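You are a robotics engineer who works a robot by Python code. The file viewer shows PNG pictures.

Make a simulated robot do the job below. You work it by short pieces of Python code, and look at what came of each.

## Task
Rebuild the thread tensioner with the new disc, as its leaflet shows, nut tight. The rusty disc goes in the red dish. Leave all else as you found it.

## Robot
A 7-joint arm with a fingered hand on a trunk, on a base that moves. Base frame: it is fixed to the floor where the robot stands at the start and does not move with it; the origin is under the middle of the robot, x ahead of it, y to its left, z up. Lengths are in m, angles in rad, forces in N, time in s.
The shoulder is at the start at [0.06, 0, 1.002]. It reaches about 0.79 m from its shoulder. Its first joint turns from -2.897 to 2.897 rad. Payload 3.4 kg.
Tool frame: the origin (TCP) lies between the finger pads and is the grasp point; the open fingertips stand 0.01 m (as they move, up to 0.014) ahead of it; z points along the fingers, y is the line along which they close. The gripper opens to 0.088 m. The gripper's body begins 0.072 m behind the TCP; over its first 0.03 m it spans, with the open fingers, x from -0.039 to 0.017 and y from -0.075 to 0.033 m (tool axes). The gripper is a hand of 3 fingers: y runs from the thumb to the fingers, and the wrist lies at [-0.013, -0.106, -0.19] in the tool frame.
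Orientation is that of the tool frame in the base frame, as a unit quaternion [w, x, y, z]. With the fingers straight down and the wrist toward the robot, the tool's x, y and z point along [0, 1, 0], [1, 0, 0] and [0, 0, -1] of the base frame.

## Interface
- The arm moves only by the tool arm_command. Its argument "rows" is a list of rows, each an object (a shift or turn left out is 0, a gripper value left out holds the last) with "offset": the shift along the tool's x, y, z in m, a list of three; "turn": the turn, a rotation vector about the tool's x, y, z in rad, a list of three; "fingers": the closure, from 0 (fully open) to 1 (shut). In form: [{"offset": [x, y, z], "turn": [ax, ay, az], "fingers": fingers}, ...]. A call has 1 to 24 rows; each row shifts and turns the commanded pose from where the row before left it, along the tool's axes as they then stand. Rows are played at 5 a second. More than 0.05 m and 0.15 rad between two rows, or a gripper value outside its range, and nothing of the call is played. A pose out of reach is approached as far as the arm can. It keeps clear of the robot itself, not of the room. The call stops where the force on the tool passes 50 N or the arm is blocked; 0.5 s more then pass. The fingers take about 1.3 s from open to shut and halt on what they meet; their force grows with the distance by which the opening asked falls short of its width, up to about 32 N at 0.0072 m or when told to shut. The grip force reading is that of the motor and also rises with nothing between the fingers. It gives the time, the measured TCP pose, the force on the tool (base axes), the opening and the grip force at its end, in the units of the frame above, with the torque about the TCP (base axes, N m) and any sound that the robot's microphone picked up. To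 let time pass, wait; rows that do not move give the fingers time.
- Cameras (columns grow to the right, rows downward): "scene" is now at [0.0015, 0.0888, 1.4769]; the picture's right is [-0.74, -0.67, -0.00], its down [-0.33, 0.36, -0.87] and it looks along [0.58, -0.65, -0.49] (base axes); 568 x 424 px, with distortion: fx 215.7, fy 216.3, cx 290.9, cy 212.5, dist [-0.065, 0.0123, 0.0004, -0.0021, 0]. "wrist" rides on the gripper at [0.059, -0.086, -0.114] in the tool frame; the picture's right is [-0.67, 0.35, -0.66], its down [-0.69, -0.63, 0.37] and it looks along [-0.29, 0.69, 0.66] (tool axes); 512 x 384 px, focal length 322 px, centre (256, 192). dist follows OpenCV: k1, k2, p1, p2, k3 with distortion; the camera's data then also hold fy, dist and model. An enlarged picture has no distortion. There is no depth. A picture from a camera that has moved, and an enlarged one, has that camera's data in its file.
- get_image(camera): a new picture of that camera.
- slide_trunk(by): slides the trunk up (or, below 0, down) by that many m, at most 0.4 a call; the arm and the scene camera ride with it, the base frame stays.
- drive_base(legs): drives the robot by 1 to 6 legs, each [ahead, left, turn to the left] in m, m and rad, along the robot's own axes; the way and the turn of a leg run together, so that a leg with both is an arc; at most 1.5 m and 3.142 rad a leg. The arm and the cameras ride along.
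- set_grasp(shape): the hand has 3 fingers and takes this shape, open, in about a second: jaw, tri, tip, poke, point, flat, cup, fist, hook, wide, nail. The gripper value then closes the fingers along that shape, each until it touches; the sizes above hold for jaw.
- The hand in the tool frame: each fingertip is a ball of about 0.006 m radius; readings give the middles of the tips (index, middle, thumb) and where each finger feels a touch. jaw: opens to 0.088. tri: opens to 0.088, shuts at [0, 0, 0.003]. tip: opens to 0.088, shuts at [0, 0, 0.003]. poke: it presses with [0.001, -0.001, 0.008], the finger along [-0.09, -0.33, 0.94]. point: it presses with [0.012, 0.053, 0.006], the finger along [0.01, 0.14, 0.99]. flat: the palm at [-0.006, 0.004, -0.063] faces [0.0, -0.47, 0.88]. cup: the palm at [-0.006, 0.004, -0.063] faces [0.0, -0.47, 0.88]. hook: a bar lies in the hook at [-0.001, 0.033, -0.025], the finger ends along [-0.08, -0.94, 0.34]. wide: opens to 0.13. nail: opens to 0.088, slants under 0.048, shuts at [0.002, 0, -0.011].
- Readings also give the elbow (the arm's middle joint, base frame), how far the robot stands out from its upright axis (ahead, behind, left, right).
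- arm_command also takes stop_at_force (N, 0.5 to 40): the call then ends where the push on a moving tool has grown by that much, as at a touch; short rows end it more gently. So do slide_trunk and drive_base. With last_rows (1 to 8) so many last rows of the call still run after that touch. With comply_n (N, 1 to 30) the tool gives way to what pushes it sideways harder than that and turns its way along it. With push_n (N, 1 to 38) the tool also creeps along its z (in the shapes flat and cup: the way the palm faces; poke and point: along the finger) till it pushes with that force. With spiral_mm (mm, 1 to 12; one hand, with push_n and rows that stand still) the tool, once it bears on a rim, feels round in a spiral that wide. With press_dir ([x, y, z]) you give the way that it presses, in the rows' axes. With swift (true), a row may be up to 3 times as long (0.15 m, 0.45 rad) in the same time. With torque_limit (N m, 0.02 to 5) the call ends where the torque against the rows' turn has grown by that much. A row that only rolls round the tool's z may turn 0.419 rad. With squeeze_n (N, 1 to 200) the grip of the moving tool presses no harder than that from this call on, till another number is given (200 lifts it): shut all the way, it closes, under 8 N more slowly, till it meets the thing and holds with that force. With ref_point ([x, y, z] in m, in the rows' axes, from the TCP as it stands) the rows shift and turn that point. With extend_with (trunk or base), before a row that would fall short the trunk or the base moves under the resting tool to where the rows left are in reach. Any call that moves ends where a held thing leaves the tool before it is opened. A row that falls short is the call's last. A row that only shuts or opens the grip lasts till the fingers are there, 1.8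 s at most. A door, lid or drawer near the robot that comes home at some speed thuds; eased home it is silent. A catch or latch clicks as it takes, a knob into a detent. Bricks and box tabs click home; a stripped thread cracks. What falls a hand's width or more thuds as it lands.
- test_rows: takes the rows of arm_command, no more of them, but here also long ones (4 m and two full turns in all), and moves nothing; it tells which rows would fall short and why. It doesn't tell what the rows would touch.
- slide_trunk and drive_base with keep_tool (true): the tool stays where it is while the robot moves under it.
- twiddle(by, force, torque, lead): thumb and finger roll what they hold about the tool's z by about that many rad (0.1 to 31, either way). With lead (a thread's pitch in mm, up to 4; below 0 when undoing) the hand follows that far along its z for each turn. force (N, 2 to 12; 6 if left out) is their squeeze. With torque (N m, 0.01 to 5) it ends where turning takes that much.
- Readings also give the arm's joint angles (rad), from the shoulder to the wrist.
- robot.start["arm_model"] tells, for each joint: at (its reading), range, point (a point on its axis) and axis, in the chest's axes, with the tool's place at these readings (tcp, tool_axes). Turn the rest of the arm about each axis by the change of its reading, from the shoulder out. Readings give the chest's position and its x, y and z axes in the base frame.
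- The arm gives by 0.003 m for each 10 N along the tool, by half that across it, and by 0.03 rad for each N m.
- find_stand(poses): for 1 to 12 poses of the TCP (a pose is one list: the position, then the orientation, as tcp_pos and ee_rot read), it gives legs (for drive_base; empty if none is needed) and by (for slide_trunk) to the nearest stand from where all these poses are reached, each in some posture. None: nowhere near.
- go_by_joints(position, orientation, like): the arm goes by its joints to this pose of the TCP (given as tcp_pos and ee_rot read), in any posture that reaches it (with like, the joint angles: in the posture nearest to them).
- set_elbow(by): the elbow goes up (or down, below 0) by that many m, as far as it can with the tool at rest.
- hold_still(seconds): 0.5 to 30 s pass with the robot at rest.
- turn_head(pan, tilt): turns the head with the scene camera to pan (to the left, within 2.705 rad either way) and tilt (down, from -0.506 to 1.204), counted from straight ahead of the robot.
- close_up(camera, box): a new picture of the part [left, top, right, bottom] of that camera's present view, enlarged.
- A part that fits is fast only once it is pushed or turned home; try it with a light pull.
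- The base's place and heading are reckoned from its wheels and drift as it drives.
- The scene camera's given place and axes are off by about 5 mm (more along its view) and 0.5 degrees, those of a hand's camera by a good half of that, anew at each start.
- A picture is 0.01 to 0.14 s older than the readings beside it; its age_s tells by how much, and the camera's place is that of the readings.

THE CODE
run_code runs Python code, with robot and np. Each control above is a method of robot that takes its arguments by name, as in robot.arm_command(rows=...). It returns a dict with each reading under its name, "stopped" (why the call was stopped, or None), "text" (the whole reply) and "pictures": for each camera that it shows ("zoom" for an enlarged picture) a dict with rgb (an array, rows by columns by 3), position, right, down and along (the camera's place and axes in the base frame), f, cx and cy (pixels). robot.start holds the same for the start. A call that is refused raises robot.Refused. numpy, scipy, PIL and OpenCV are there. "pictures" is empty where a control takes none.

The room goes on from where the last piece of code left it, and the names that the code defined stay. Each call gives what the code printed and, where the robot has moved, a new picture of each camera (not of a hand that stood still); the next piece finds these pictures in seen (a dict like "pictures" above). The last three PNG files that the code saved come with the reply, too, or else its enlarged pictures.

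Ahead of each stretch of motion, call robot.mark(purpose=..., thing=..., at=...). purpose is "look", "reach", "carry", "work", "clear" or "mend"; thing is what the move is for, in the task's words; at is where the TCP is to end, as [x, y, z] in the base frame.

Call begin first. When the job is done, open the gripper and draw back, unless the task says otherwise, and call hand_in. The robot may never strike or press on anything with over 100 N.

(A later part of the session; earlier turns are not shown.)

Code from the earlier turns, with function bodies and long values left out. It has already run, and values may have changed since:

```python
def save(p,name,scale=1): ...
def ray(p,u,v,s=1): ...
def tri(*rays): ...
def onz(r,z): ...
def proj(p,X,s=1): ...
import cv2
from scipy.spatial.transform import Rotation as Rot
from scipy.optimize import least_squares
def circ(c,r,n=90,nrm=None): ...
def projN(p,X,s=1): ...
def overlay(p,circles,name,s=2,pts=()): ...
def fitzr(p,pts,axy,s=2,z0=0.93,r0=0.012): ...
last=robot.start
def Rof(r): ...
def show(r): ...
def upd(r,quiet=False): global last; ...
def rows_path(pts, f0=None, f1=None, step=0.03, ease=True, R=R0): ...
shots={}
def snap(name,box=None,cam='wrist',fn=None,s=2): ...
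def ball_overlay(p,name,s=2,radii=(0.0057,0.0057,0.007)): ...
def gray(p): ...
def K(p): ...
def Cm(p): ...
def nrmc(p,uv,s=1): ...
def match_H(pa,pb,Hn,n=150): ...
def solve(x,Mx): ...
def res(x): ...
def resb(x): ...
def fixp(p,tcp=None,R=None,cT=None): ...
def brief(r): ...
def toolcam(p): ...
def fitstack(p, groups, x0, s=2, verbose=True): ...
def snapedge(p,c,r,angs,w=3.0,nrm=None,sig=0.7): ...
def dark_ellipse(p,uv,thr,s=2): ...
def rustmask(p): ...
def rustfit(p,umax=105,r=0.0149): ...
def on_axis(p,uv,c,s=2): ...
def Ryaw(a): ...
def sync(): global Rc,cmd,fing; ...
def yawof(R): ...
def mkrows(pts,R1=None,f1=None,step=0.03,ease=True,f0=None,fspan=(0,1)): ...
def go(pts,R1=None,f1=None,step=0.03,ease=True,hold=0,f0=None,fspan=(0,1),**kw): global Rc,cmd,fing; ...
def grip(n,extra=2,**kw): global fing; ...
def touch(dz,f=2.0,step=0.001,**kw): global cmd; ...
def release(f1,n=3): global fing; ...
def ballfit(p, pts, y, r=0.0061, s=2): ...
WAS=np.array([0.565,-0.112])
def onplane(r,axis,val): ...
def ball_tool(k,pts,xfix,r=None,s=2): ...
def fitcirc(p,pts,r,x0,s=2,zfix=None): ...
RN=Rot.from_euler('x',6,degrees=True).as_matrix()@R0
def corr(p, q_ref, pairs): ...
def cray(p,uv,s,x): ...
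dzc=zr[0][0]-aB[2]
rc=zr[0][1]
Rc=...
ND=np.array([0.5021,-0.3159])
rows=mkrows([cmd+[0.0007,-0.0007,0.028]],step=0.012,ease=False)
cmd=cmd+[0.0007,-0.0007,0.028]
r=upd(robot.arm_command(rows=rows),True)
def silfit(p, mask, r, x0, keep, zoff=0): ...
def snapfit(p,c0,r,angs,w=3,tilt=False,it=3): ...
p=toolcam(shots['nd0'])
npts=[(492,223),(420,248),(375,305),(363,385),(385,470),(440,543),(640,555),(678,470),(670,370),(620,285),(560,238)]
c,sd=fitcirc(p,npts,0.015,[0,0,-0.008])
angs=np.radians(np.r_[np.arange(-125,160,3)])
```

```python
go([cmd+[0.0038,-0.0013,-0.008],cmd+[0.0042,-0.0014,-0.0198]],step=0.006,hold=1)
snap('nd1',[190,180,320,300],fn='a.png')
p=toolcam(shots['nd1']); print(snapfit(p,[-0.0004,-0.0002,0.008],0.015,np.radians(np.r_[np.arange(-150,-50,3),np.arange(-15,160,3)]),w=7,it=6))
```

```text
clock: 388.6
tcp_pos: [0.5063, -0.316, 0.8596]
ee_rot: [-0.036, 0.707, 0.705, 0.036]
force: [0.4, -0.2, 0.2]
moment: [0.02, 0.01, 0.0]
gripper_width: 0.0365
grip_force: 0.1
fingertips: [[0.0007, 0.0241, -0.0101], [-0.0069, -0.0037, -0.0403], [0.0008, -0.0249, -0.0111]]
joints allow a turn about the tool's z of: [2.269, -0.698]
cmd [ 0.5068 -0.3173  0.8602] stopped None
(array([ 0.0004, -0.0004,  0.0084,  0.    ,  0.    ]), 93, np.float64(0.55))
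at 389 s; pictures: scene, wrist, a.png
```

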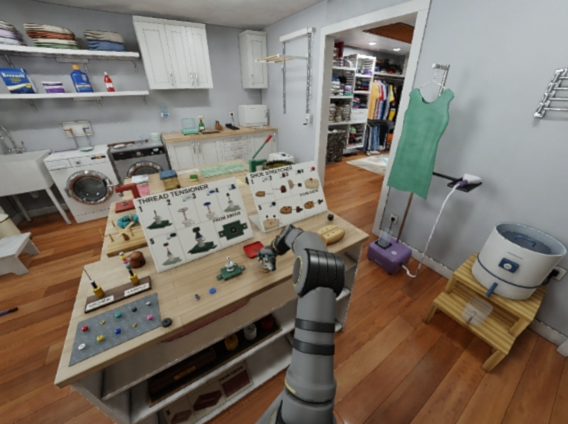

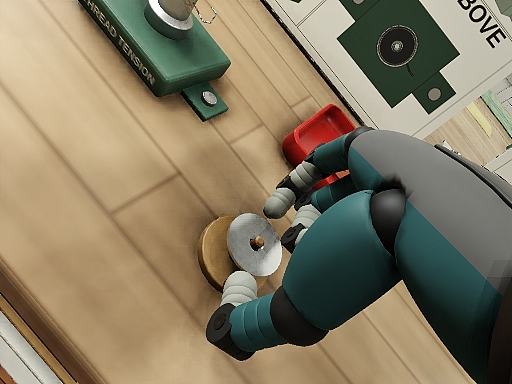

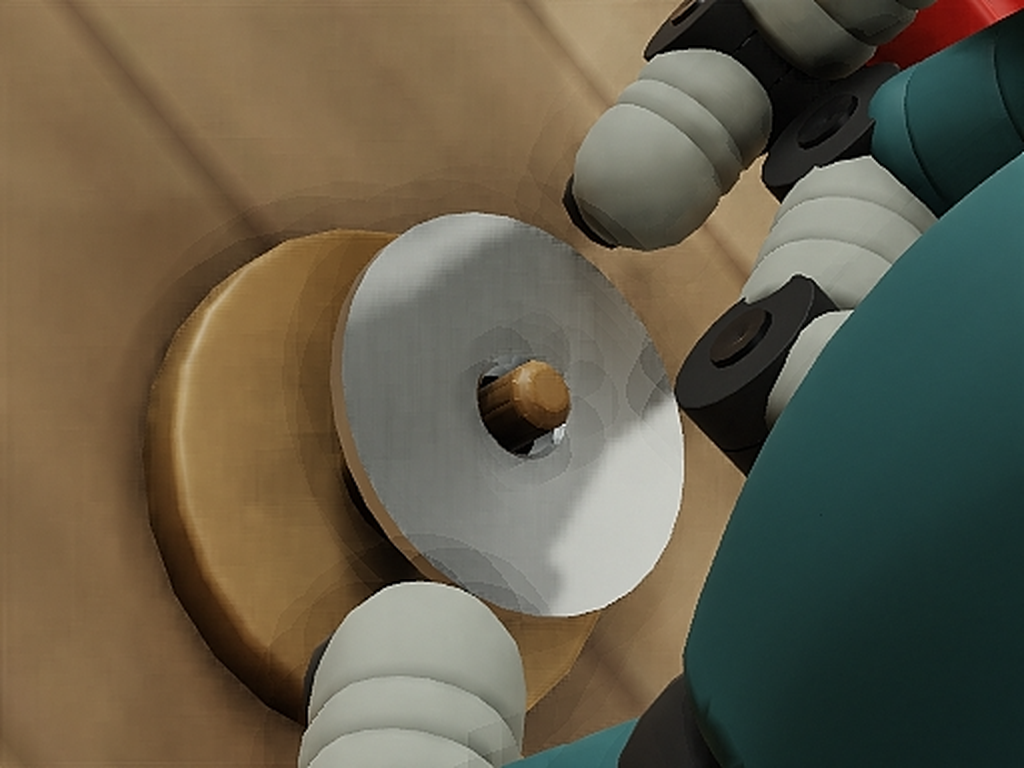

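```python
grip(4,extra=4); snap('nd2',[190,180,320,300],fn='b.png')
if last['gripper_width']>0.02 and last['gripper_width']<0.028:
    robot.mark(purpose='carry',thing='new disc',at=[0.591,-0.2102,0.896])
    go([cmd+[0,0,0.014]],step=0.004); snap('nd3',[190,180,320,300],fn='a.png')
```

```text
clock: 390.3
tcp_pos: [0.5078, -0.3167, 0.8623]
ee_rot: [-0.035, 0.707, 0.706, 0.037]
force: [0.3, -0.6, 2.8]
mean force: [0.55, 0.06, 1.33]
moment: [-0.02, -0.02, 0.02]
gripper_width: 0.0241
grip_force: 4.1
fingertips: [[0.0025, 0.0172, -0.0108], [-0.0072, -0.0032, -0.0464], [0.0004, -0.0208, -0.0118]]
touch: [[0.001, 0.0131, -0.0081], -, [0.0003, -0.0153, -0.0076]]
joints allow a turn about the tool's z of: [2.269, -0.698]
cmd [ 0.5068 -0.3173  0.8602] stopped None
clock: 391.7
tcp_pos: [0.5056, -0.3161, 0.8749]
ee_rot: [-0.036, 0.707, 0.705, 0.036]
force: [0.4, 0.3, -0.3]
moment: [-0.04, 0.0, -0.01]
gripper_width: 0.0216
grip_force: 3.9
fingertips: [[0.0024, 0.0159, -0.0102], [-0.0072, -0.0032, -0.0464], [0.0011, -0.0189, -0.0113]]
touch: [[0.0002, 0.0136, -0.0061], -, [0.0012, -0.0148, -0.0059]]
joints allow a turn about the tool's z of: [2.269, -0.698]
cmd [ 0.5068 -0.3173  0.8742] stopped None
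at 392 s; pictures: scene, wrist, b.png, a.png
```

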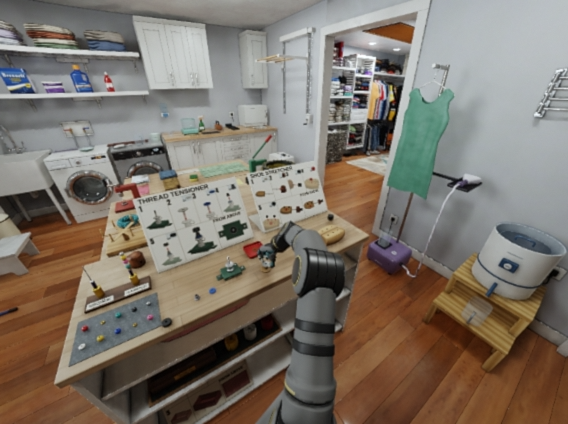

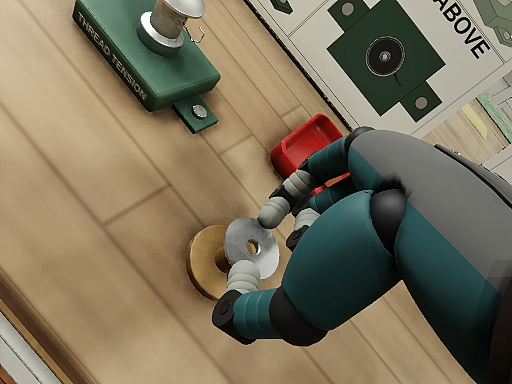

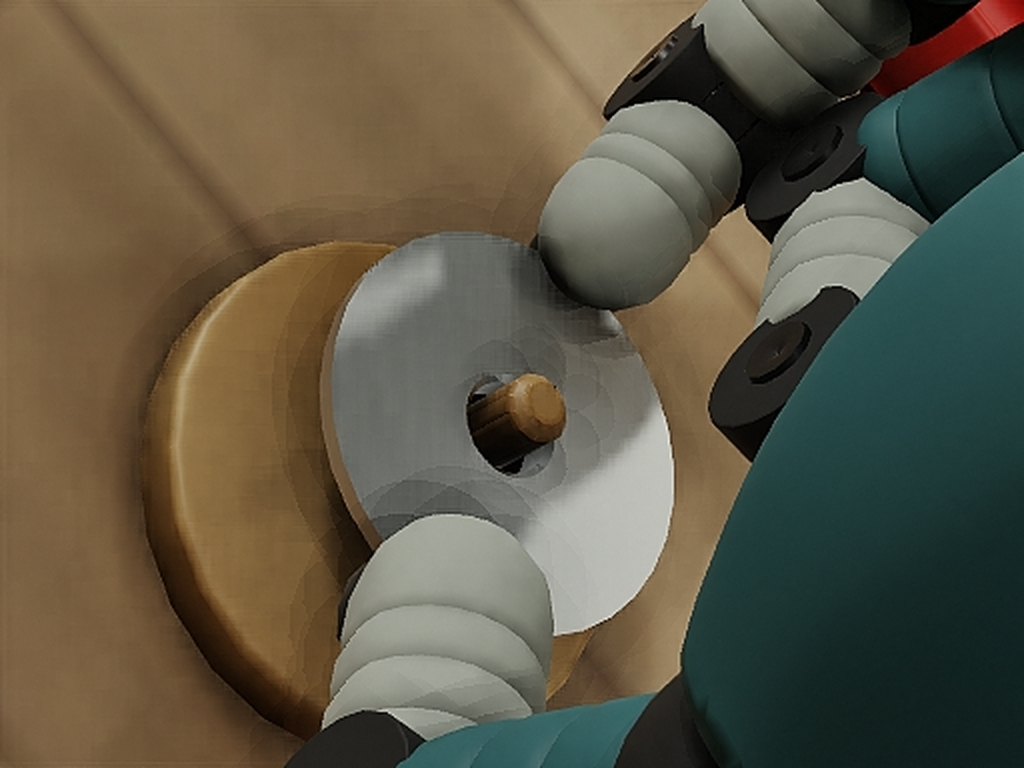

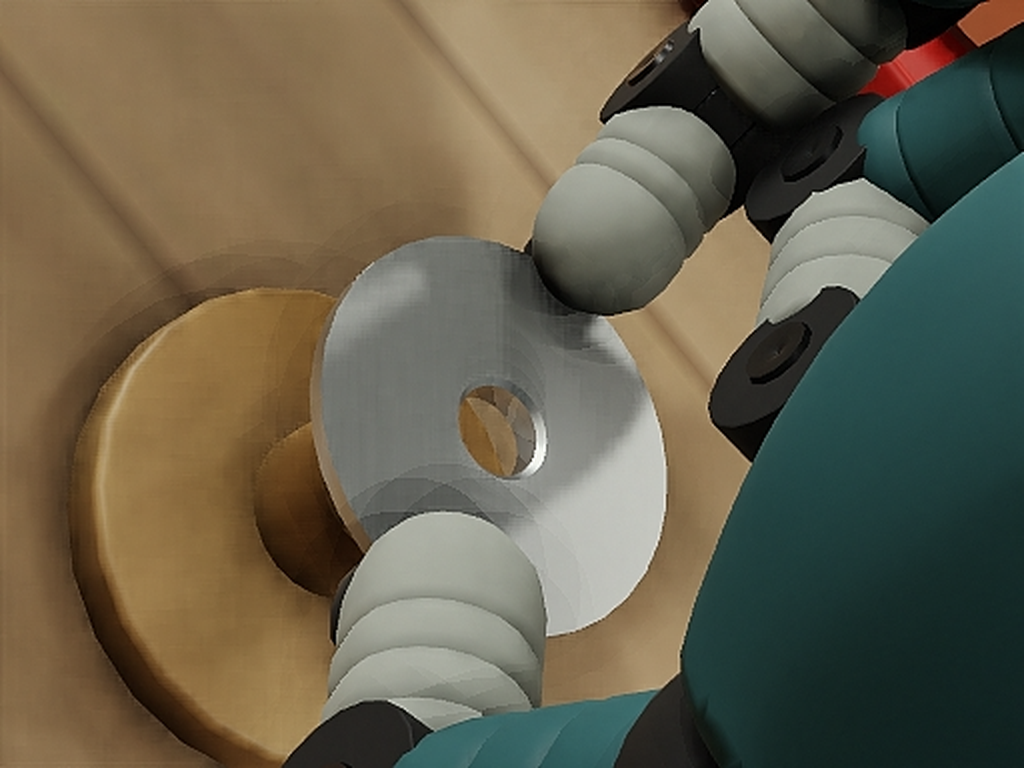

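```python
go([[0.512,-0.311,0.905],[0.55,-0.262,0.945],[0.585,-0.217,0.948],[0.591,-0.2100,0.939]],step=0.02,hold=1)
snap('nd4',[160,200,290,320],fn='a.png')
```

```text
clock: 394.6
tcp_pos: [0.5902, -0.2084, 0.9406]
ee_rot: [-0.036, 0.707, 0.705, 0.036]
force: [0.4, -0.2, -0.7]
moment: [-0.01, -0.02, 0.01]
gripper_width: 0.0216
grip_force: 4.2
fingertips: [[0.0024, 0.0159, -0.0102], [-0.0072, -0.0032, -0.0464], [0.0011, -0.0189, -0.0113]]
touch: [[0.0004, 0.0127, -0.0061], -, [0.0015, -0.0148, -0.0064]]
joints allow a turn about the tool's z of: [1.745, -0.698]
cmd [ 0.591 -0.21   0.939] stopped None
at 395 s; pictures: scene, wrist, a.png
```

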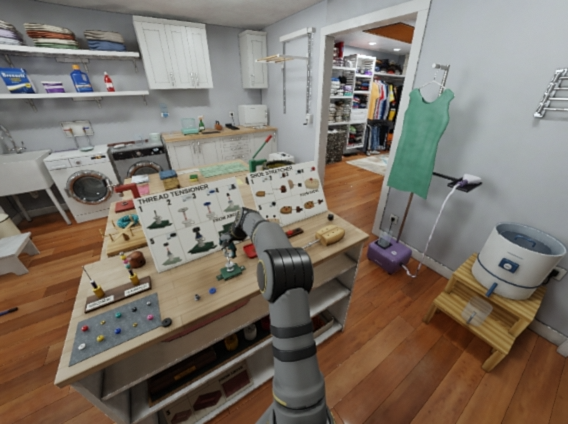

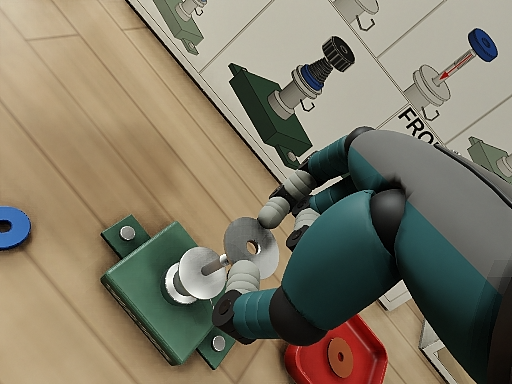

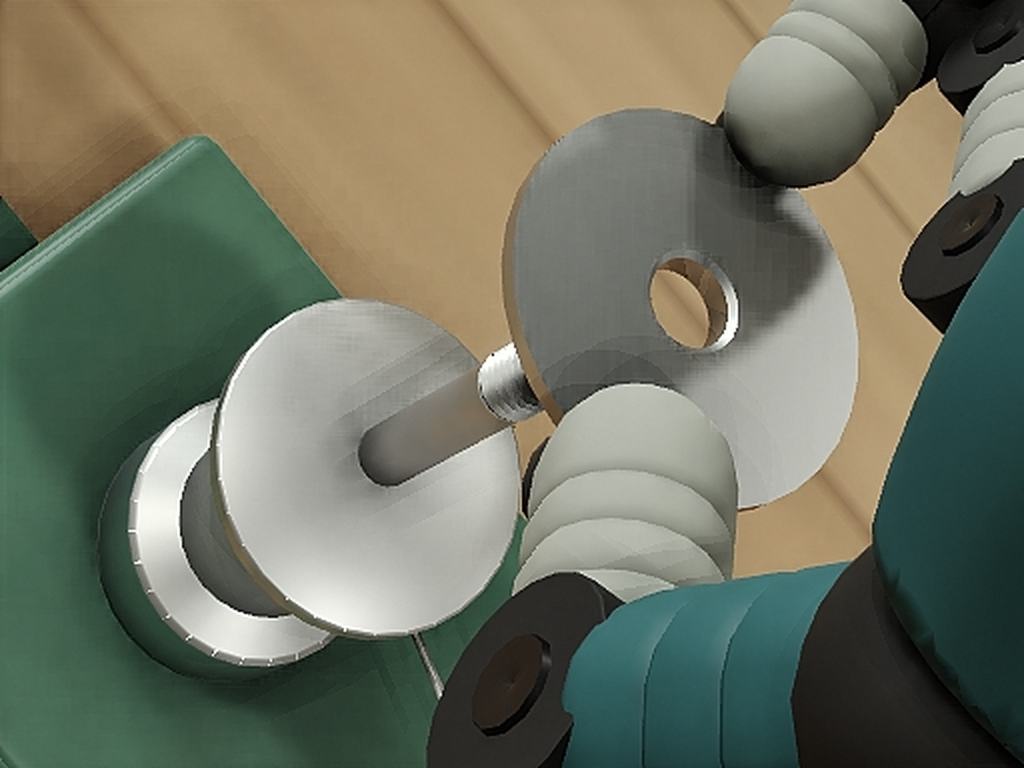

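```python
p5=toolcam(shots['rd5']); p4=toolcam(shots['nd4'])
low5=[(255,357),(190,382),(147,435),(131,510),(148,595),(200,670),(290,713)]
col5=[(110,468),(55,510),(27,590),(45,680),(100,735),(170,750),(225,730)]
a5=fitstack(p5,[(0,0,[(565,378)]),(dzc,rc,col5)],[0,0,0.01]); 
zl=fitzr(p5,low5,a5,z0=-.025,r0=.015); print(zl, zl[0][0]-a5[2])
print('foot',fitzr(p5,[(290,492),(279,515),(288,542),(312,555)],a5,z0=-.025,r0=.003))
low4=[(350,298),(280,322),(235,375),(218,450),(238,535),(290,600),(370,633),(450,618),(505,560),(521,490),(470,352),(415,313)]
col4=[(205,404),(155,445),(130,520),(145,595),(200,650),(270,666),(320,645)]
dzl=zl[0][0]-a5[2]; rl=zl[0][1]
a4=fitstack(p4,[(dzl,rl,low4),(dzc,rc,col4)],[0,0,0]); print(a4+cmd)
print('low only',fitcirc(p4,low4,0.015,[0,0,-.04]), snapfit(p4,a4+[0,0,dzl],0.015,np.radians(np.r_[np.arange(-165,-50,3),np.arange(-20,60,3)]),w=2.5))
print('thread end',fitzr(p4,[(492,352),(478,380),(485,405),(505,421)],a4,z0=-.02,r0=.003))
dp=[(650,108),(575,135),(528,195),(515,280),(535,370),(745,508),(820,470),(858,370),(845,275),(810,205),(715,124)]
c,sd=fitcirc(p4,dp,0.015,[0,0,0.006]); print('disc',c,sd)
print(snapfit(p4,c,0.015,np.radians(np.r_[np.arange(-140,-40,3),np.arange(20,140,3)]),w=2,tilt=True))
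overlay(p4,[(a4+[0,0,dzl],rl),(a4+[0,0,dzc],rc),(a4,0.002,(0,255,0)),(a4+[0,0,-0.0138],0.003,(0,255,0)),(c,0.015),(c,0.0038),(np.r_[a4[:2],c[2]],0.003,(0,255,0))],'a.png')
```

```text
fit [-0.0004  0.0002  0.0149] rms mm 0.171
(array([-0.0221,  0.0147]), np.float64(8.114695576408662e-05)) -0.03699872525402097
foot (array([-0.0199,  0.0028]), np.float64(1.2006390256755033e-05))
fit [-0.0008  0.0005 -0.0035] rms mm 0.11
[ 0.5902 -0.2095  0.9355]
low only (array([ 0.0008, -0.0004, -0.0434]), np.float64(0.95)) (array([ 0.0012, -0.0006, -0.0442,  0.    ,  0.    ]), 63, np.float64(1.07))
thread end (array([-0.0173,  0.0031]), np.float64(0.00011415718347766507))
disc [-0.0009 -0.0007  0.0066] 1.16
(array([-0.0008, -0.0005,  0.0065,  0.0156,  0.0244]), 73, np.float64(0.47))
at 395 s; pictures: a.png
```

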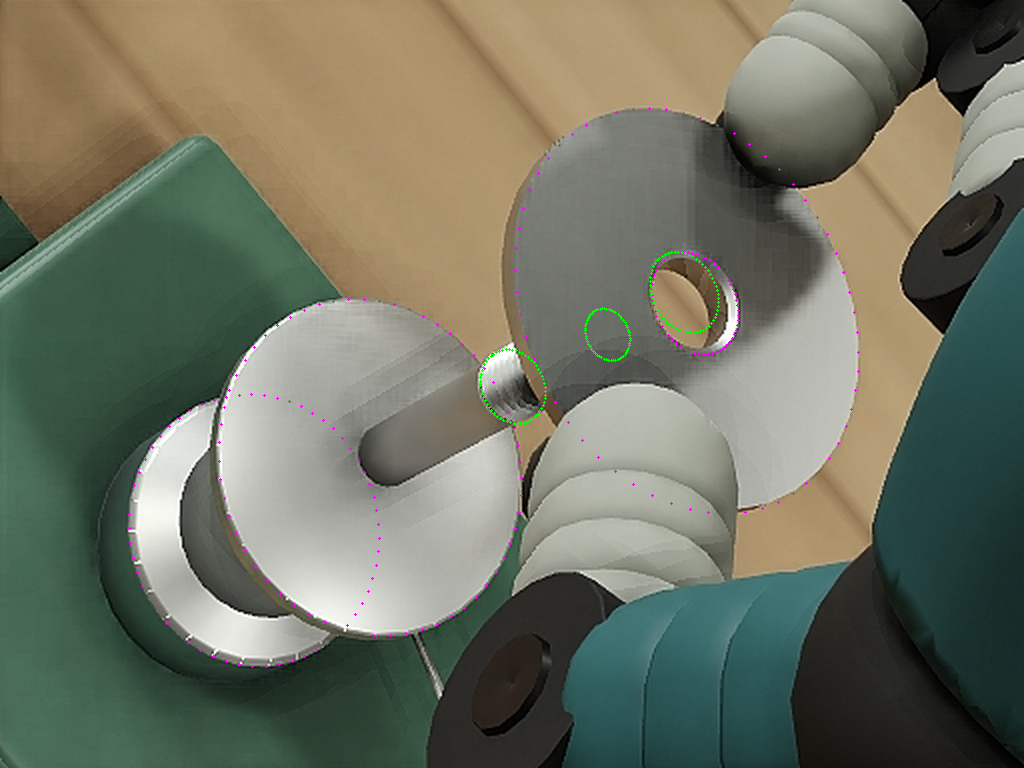

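```python
robot.mark(purpose='carry',thing='new disc',at=[0.5912,-0.2092,0.897])
go([cmd+[0.0002,0.0009,-0.003],cmd+[0.0002,0.0009,-0.015]],step=0.0015,ease=False,stop_at_force=1.8)
snap('nd5',[190,180,320,300],fn='a.png')
```

```text
clock: 397.3
tcp_pos: [0.5916, -0.208, 0.9224]
ee_rot: [-0.036, 0.707, 0.705, 0.036]
force: [0.1, -0.2, -0.2]
moment: [0.03, 0.0, 0.0]
gripper_width: 0.0216
grip_force: 4.2
fingertips: [[0.0024, 0.0159, -0.0102], [-0.0072, -0.0032, -0.0464], [0.0011, -0.0189, -0.0113]]
touch: [[-0.0003, 0.0128, -0.007], -, [0.0002, -0.015, -0.0058]]
joints allow a turn about the tool's z of: [1.745, -0.698]
cmd [ 0.5912 -0.2091  0.924 ] stopped None
at 397 s; pictures: scene, wrist, a.png
```

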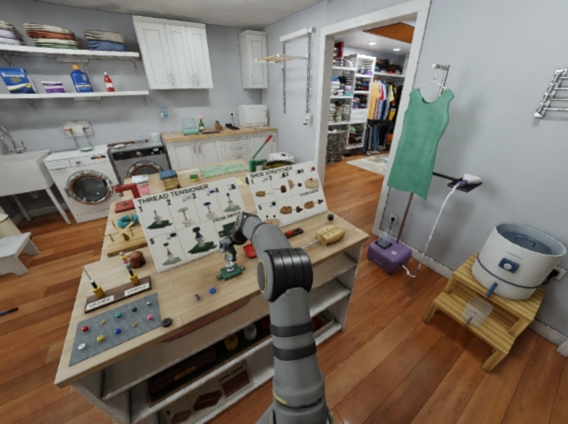

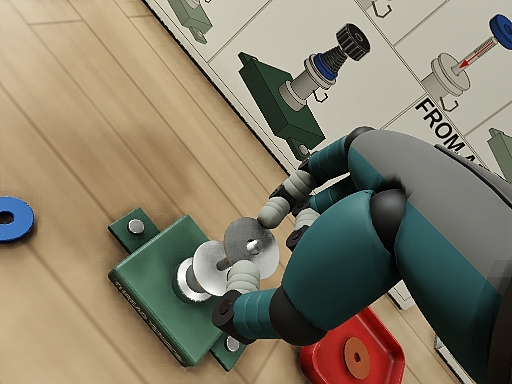

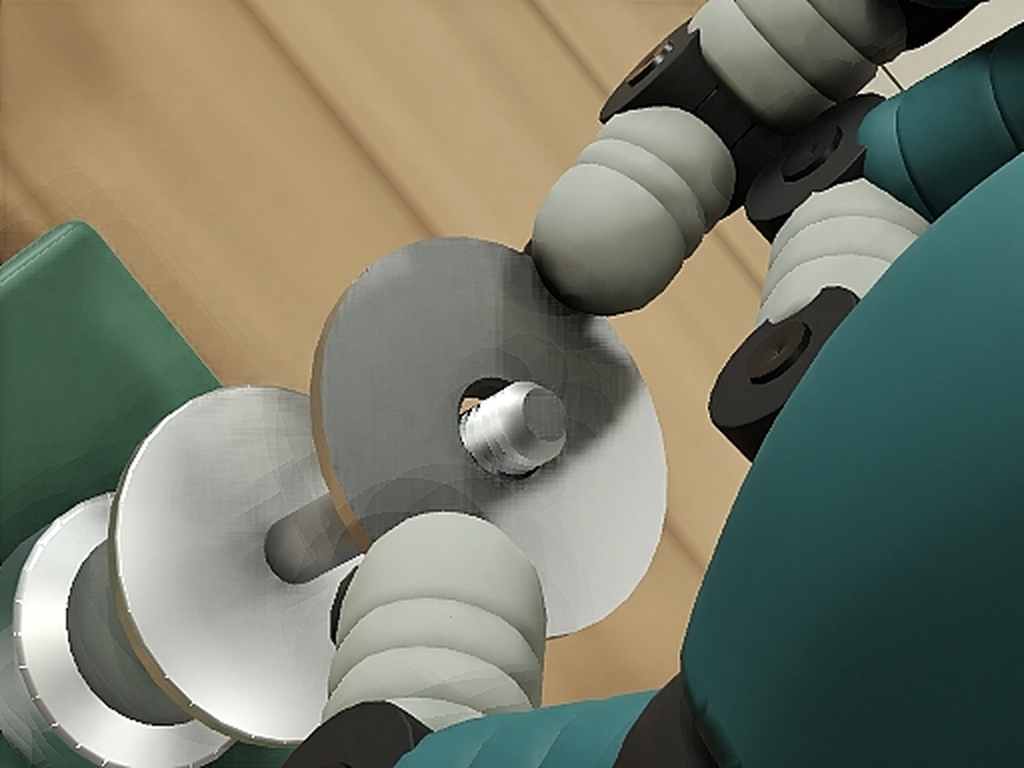

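```python
r=go([cmd+[-0.0004,-0.0003,-0.003],cmd+[-0.0004,-0.0003,-0.023]],step=0.004,ease=False,stop_at_force=2.5)
if not r['stopped']: touch(0.008,1.8)
snap('nd6',[190,180,320,300],fn='a.png')
```

```text
clock: 399.1
tcp_pos: [0.5909, -0.2087, 0.9017]
ee_rot: [-0.036, 0.707, 0.705, 0.036]
force: [0.9, -0.7, 0.8]
moment: [-0.02, 0.0, 0.02]
gripper_width: 0.0214
grip_force: 4.1
fingertips: [[0.001, 0.0166, -0.0094], [-0.0072, -0.0032, -0.0464], [0.0008, -0.0182, -0.0114]]
touch: [[-0.0001, 0.0142, -0.005], -, [0.0014, -0.0142, -0.0053]]
joints allow a turn about the tool's z of: [1.745, -0.698]
cmd [ 0.5908 -0.2094  0.901 ] stopped None
clock: 401.1
tcp_pos: [0.5905, -0.2077, 0.8972]
ee_rot: [-0.036, 0.707, 0.705, 0.036]
force: [0.0, -0.5, 1.4]
moment: [-0.02, -0.02, -0.01]
gripper_width: 0.0216
grip_force: 4.3
fingertips: [[0.001, 0.0166, -0.0094], [-0.0072, -0.0032, -0.0464], [0.0008, -0.0182, -0.0114]]
touch: [[-0.0001, 0.0149, -0.006], -, [0.0014, -0.0141, -0.0057]]
joints allow a turn about the tool's z of: [1.745, -0.873]
stopped in row 7: the force on the tool changed by as much as was asked; the commanded pose now lies on the row's line, as far along as the tool got
cmd [ 0.5908 -0.2094  0.8972] stopped stopped in row 7: the force on the tool changed by as much as was asked; the commanded pose now lies on the row's line, as far along as the tool got
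at 401 s; pictures: scene, wrist, a.png
```

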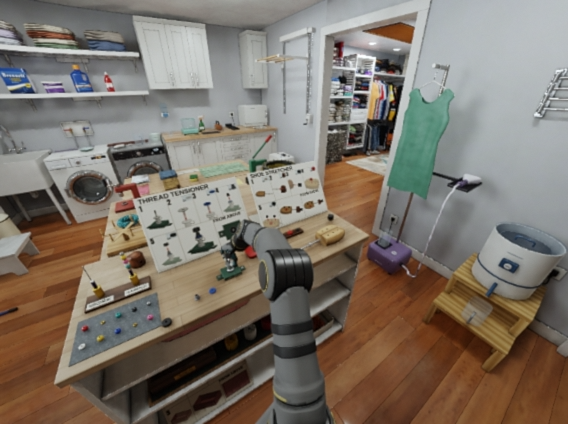

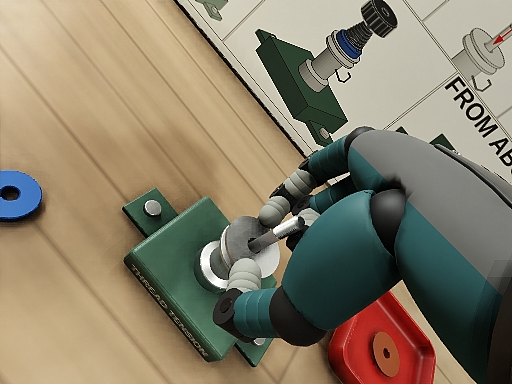

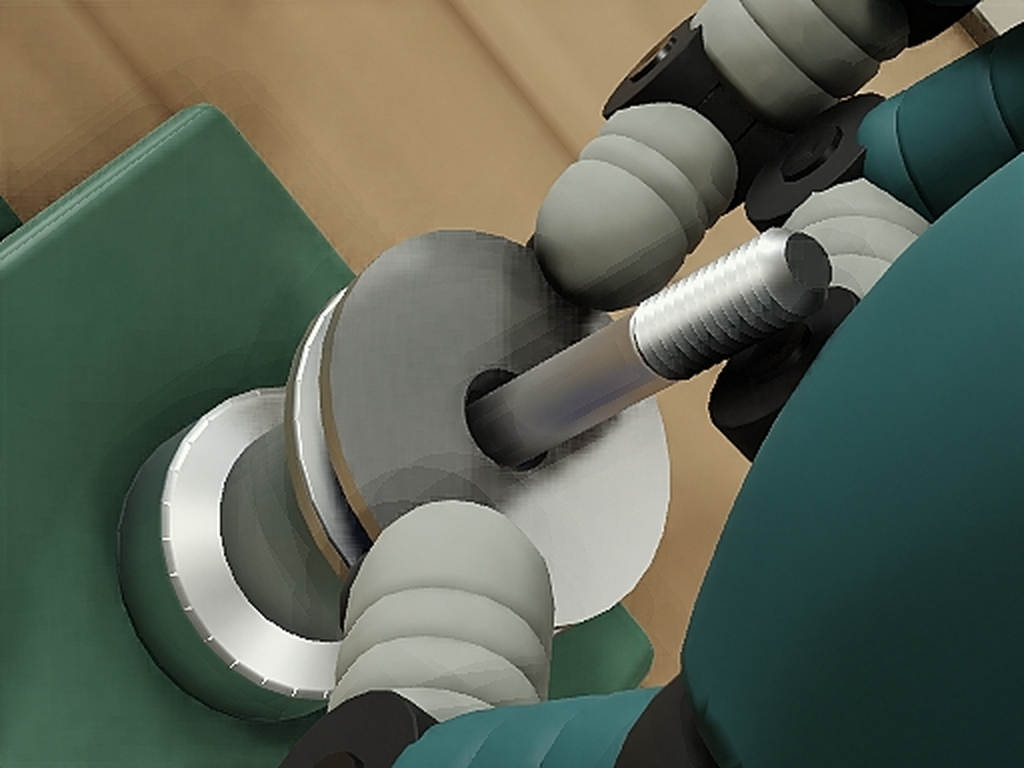

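```python
robot.mark(purpose='clear',thing='new disc',at=[0.5908,-0.2094,0.925])
r=upd(robot.arm_command(rows=[{'fingers':0.6}]),True); fing=0.6
snap('nd7',[190,180,320,300],fn='b.png')
cmd[2]=0.8962
rows=mkrows([cmd+[0,0,0.03]],step=0.012,ease=False); cmd=cmd+[0,0,0.03]
r=upd(robot.arm_command(rows=rows),True)
robot.mark(purpose='reach',thing='blue washer',at=[WAS[0],WAS[1],0.845])
go([[0.587,-0.19,0.937],[0.575,-0.145,0.915],[0.566,-0.116,0.88],[WAS[0],WAS[1],0.852]],f1=0.68,step=0.02,hold=1)
snap('wb0',[190,190,310,300],fn='a.png')
```

```text
clock: 406.2
tcp_pos: [0.5645, -0.111, 0.8537]
ee_rot: [-0.036, 0.707, 0.705, 0.036]
force: [0.3, 0.5, 0.5]
moment: [-0.02, 0.0, 0.01]
gripper_width: 0.0294
grip_force: 0.1
fingertips: [[0.001, 0.0198, -0.0115], [-0.0063, -0.0031, -0.0394], [0.0009, -0.0214, -0.0126]]
joints allow a turn about the tool's z of: [2.269, -1.571]
cmd [ 0.565 -0.112  0.852] stopped None
at 406 s; pictures: scene, wrist, b.png, a.png
```

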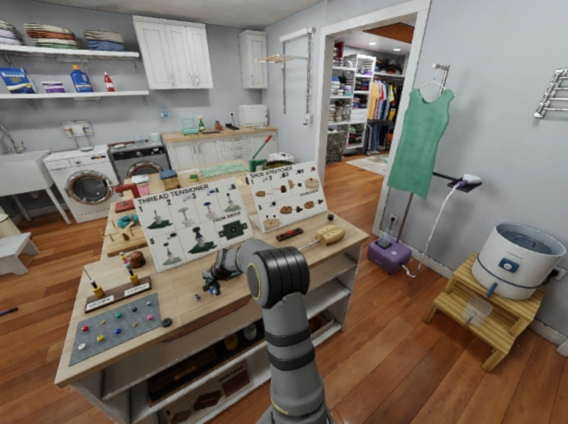

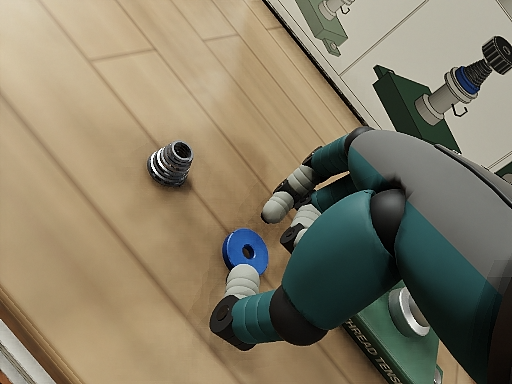

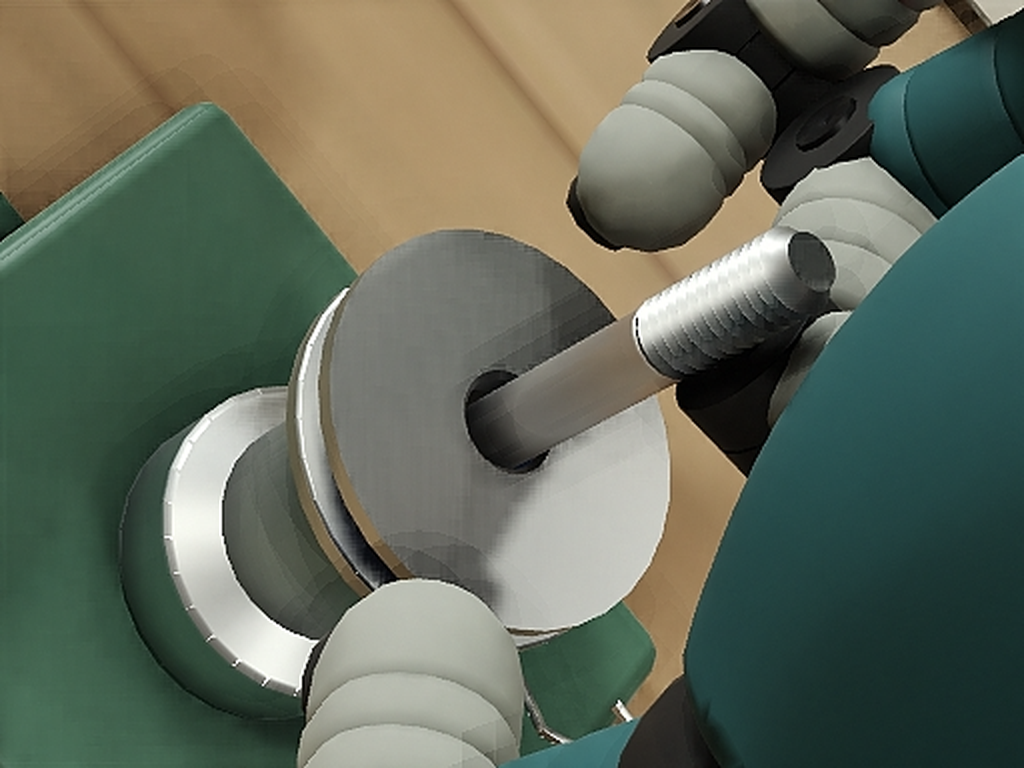

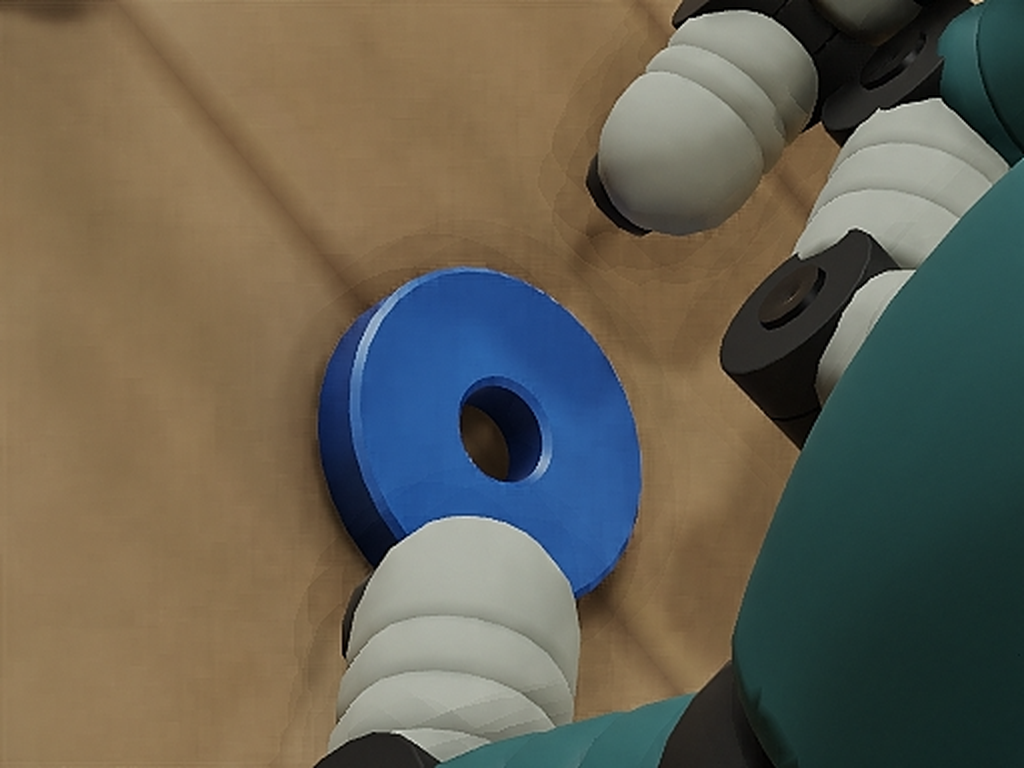

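```python
pw=toolcam(shots['wb0']); p9=toolcam(shots['nl9']); pN=toolcam(shots['nl5'])
cw,sd=fitcirc(pw,[(470,267),(405,285),(365,335),(349,410),(362,480),(392,540),(580,597),(622,555),(640,475),(625,385),(575,315),(525,281)],0.012,[0,0,0.002]); print(cw,sd)
c9,sd=fitcirc(p9,[(528,220),(465,237),(425,288),(410,365),(422,435),(458,497),(620,572),(680,530),(706,440),(690,345),(640,270),(585,233)],0.012,[0,0,0.008]); print(c9,sd)
cN,sd=fitcirc(pN,[(540,208),(480,225),(442,275),(427,345),(440,425),(610,565),(690,530),(724,440),(712,355)],0.012,[0,0,0.008]); print(cN,sd)
d=cw-np.array([-0.0004,-0.0003,cw[2]]); print(d, cw+cmd)
```

```text
[-0.001  -0.0016  0.0012] 1.21
[-0.0004 -0.0014  0.0086] 1.2
[ 0.     -0.0016  0.0099] 0.78
[-0.0006 -0.0013  0.    ] [ 0.564  -0.1136  0.8532]
at 406 s; pictures: none, as the robot has not moved
```

```python
go([cmd+[-0.0006,-0.0011,-0.0072]],step=0.003)
dn=(Rc.T@[0,0,-1.]).tolist()
r=upd(robot.arm_command(rows=[{'offset':[0,0,0]}]*6,push_n=3,press_dir=dn),True); brief(r)
grip(5,extra=3,push_n=3,press_dir=dn)
snap('wb1',[190,190,310,300],fn='b.png')
cmd[2]=last['tcp_pos'][2]-0.0015
robot.mark(purpose='carry',thing='blue washer',at=[0.591,-0.2095,0.898])
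go([cmd+[0,0,0.016]],step=0.006)
snap('wb2',[190,190,310,300],fn='a.png')
```

```text
clock: 407.3
tcp_pos: [0.5646, -0.1117, 0.8471]
ee_rot: [-0.036, 0.707, 0.705, 0.036]
force: [0.6, 0.5, -0.2]
moment: [0.01, 0.01, 0.01]
gripper_width: 0.0294
grip_force: 0.0
fingertips: [[0.001, 0.0198, -0.0115], [-0.0063, -0.0031, -0.0394], [0.0009, -0.0214, -0.0126]]
joints allow a turn about the tool's z of: [2.269, -1.571]
cmd [ 0.5644 -0.1131  0.8448] stopped None
clock: 408.7
tcp_pos: [0.5642, -0.1119, 0.845]
ee_rot: [-0.035, 0.707, 0.706, 0.037]
force: [-0.7, -0.2, 3.6]
mean force: [-0.04, 0.23, 2.71]
moment: [0.01, -0.01, 0.01]
gripper_width: 0.0284
grip_force: 0.1
fingertips: [[0.001, 0.0198, -0.0115], [-0.0063, -0.0031, -0.0394], [0.0009, -0.0214, -0.0126]]
touch: [[0.004, 0.0168, -0.0044], -, [-0.0015, -0.0151, -0.0051]]
joints allow a turn about the tool's z of: [2.269, -1.571]
cmd [ 0.5644 -0.1131  0.8448] stopped None
clock: 410.0
tcp_pos: [0.564, -0.1116, 0.8449]
ee_rot: [-0.035, 0.707, 0.706, 0.037]
force: [0.2, -0.1, 2.9]
mean force: [0.15, -0.02, 3.04]
moment: [0.01, 0.01, -0.01]
gripper_width: 0.0196
grip_force: 5.0
fingertips: [[0.0022, 0.0145, -0.0107], [-0.0071, -0.0035, -0.0446], [0.0022, -0.0177, -0.0122]]
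touch: [[-0.0016, 0.0124, -0.0066], -, [0.0003, -0.0125, -0.0082]]
joints allow a turn about the tool's z of: [2.269, -1.571]
cmd [ 0.5644 -0.1131  0.8448] stopped None
clock: 411.3
tcp_pos: [0.565, -0.1135, 0.8589]
ee_rot: [-0.036, 0.707, 0.705, 0.036]
force: [0.3, -0.3, 0.4]
moment: [-0.02, -0.01, -0.01]
gripper_width: 0.0184
grip_force: 3.1
fingertips: [[0.0023, 0.0149, -0.0096], [-0.0071, -0.0035, -0.0446], [0.0018, -0.0173, -0.011]]
touch: [[0.0002, 0.0103, -0.0065], -, [0.0031, -0.0125, -0.0057]]
joints allow a turn about the tool's z of: [2.269, -1.571]
cmd [ 0.5644 -0.1131  0.8594] stopped None
at 411 s; pictures: scene, wrist, b.png, a.png
```

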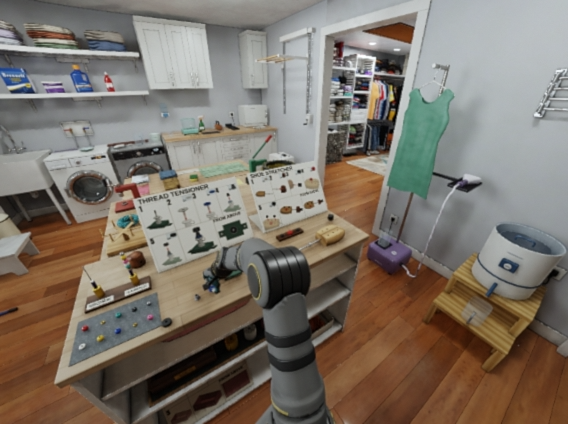

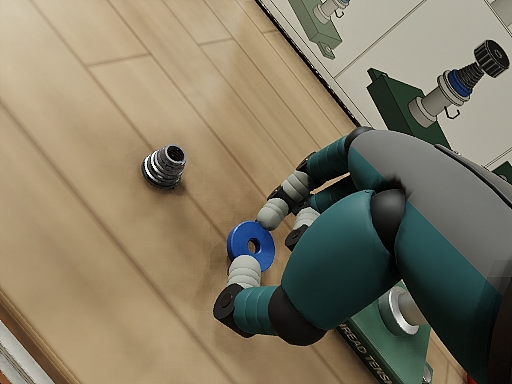

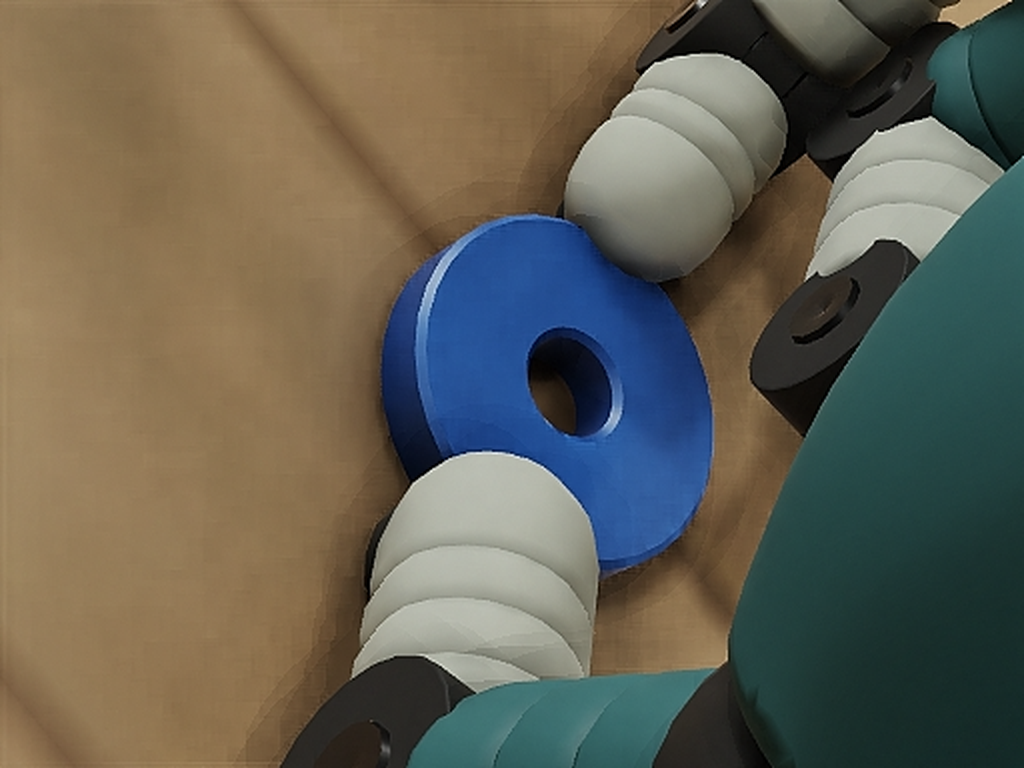

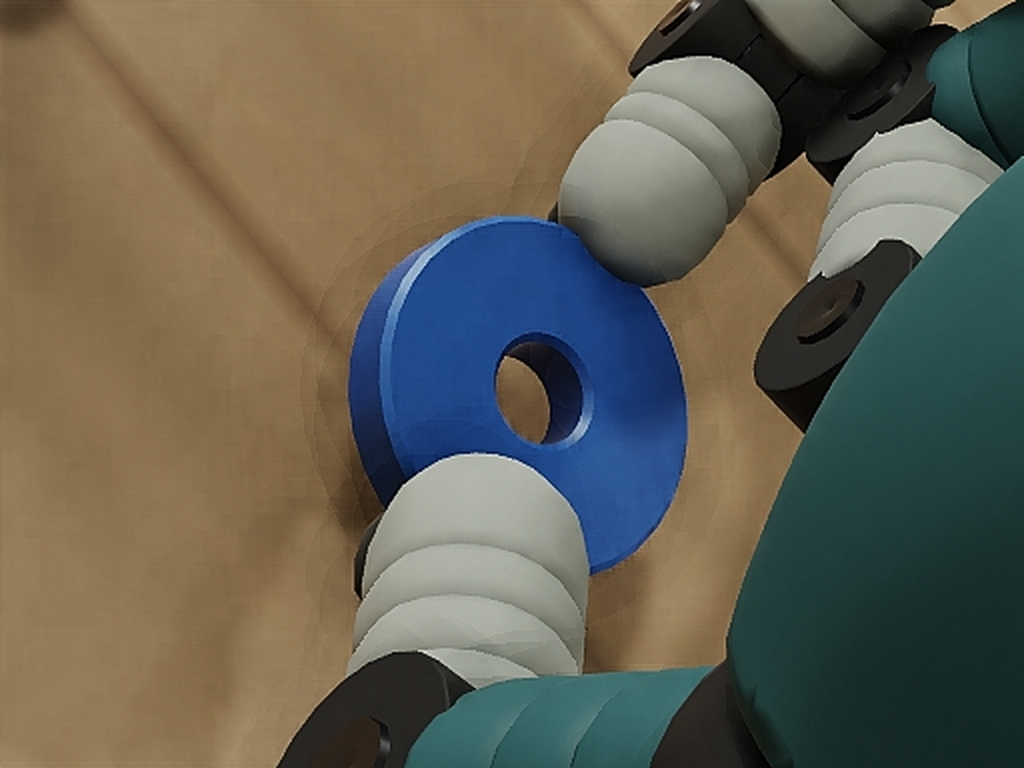

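```python
def fit_tilt(p,groups,x0,s=2):
    o=p['position']; G=[(dz,r,np.array([ray(p,u,v,s)[1] for u,v in pts])) for dz,r,pts in groups]
    def f(y):
        nn=np.array([y[3],y[4],1.0]); nn/=np.linalg.norm(nn); out=[]
        for dz,r,ds in G:
            c=y[:3]+dz*nn; t=((c-o)@nn)/(ds@nn); out+=list((np.linalg.norm(o+t[:,None]*ds-c,axis=1)-r)/1e-4)
        return out
    q=least_squares(f,np.r_[x0,0,0],x_scale=[.001,.001,.001,.02,.02]); return q.x,np.std(q.fun).round(2)
p=toolcam(shots['wb2'])
print(fit_tilt(p,[(0,0.012,[(505,216),(440,238),(395,295),(378,375),(388,440),(402,475),(595,572),(650,535),(685,450),(680,365),(650,295)]),(-0.0037,0.012,[(385,280),(349,380),(360,455),(383,505)])],[0,0,0.008]))
p=toolcam(shots['wb1'])
print(fit_tilt(p,[(0,0.012,[(530,214),(470,233),(432,280),(415,355),(425,425),(437,455),(610,570),(680,535),(713,440),(700,355),(668,290)]),(-0.0037,0.012,[(405,285),(382,370),(390,435),(410,480)])],[0,0,0.008]))
r=upd(robot.hold_still(seconds=1.5),True); brief(r)
snap('wb3',[190,190,310,300],fn='a.png')
```

```text
(array([-0.0012, -0.0001,  0.0077, -0.1352, -0.0228]), np.float64(0.49))
(array([-0.0006, -0.0012,  0.0094, -0.0407, -0.0186]), np.float64(0.77))
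clock: 412.8
tcp_pos: [0.5649, -0.1134, 0.8589]
ee_rot: [-0.036, 0.707, 0.705, 0.036]
force: [-0.2, 0.0, -0.1]
mean force: [-0.07, -0.01, -0.06]
moment: [-0.01, -0.02, -0.02]
gripper_width: 0.0184
grip_force: 3.3
fingertips: [[0.0023, 0.0149, -0.0096], [-0.0071, -0.0035, -0.0446], [0.0018, -0.0173, -0.011]]
touch: [[0.0005, 0.0098, -0.0065], -, [0.0033, -0.0132, -0.0058]]
cmd [ 0.5644 -0.1131  0.8594] stopped None
at 413 s; pictures: scene, wrist, a.png
```

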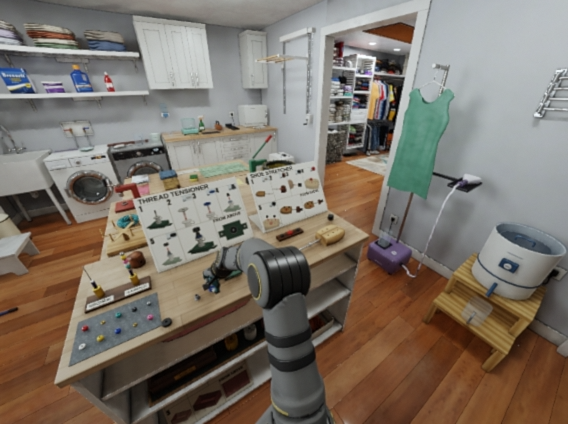

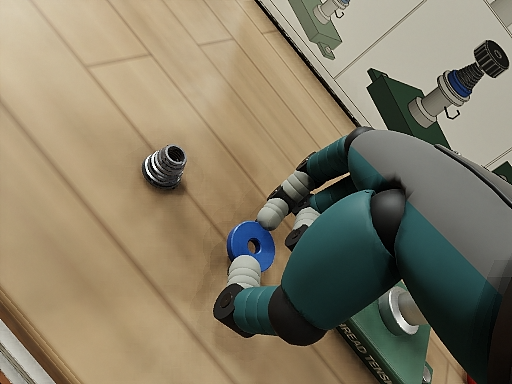

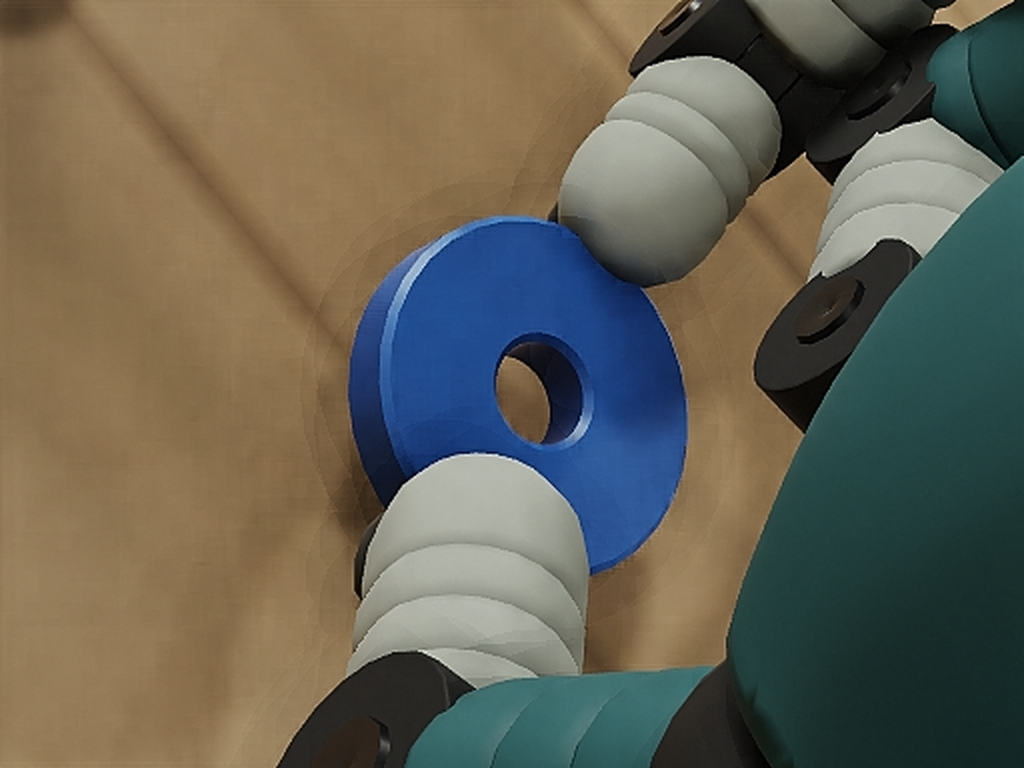

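```python
RW=Rot.from_euler('y',6.5,degrees=True).as_matrix()@RN
go([[0.567,-0.12,0.89],[0.578,-0.16,0.935],[0.588,-0.198,0.945],[0.5908,-0.2098,0.938]],R1=RW,step=0.016,hold=1,squeeze_n=3.3)
snap('wb4',[160,200,290,320],fn='a.png')
```

```text
clock: 415.7
tcp_pos: [0.5901, -0.2085, 0.9377]
ee_rot: [-0.078, 0.707, 0.703, -0.003]
force: [-0.7, -0.8, -0.3]
moment: [-0.02, -0.03, 0.02]
gripper_width: 0.0199
grip_force: 2.7
fingertips: [[0.0023, 0.0158, -0.0105], [-0.0071, -0.0035, -0.0446], [0.0012, -0.0173, -0.0121]]
touch: [[0.0004, 0.0114, -0.0086], -, [0.0022, -0.0126, -0.0068]]
joints allow a turn about the tool's z of: [1.571, -0.524]
cmd [ 0.5908 -0.2098  0.938 ] stopped None
at 416 s; pictures: scene, wrist, a.png
```

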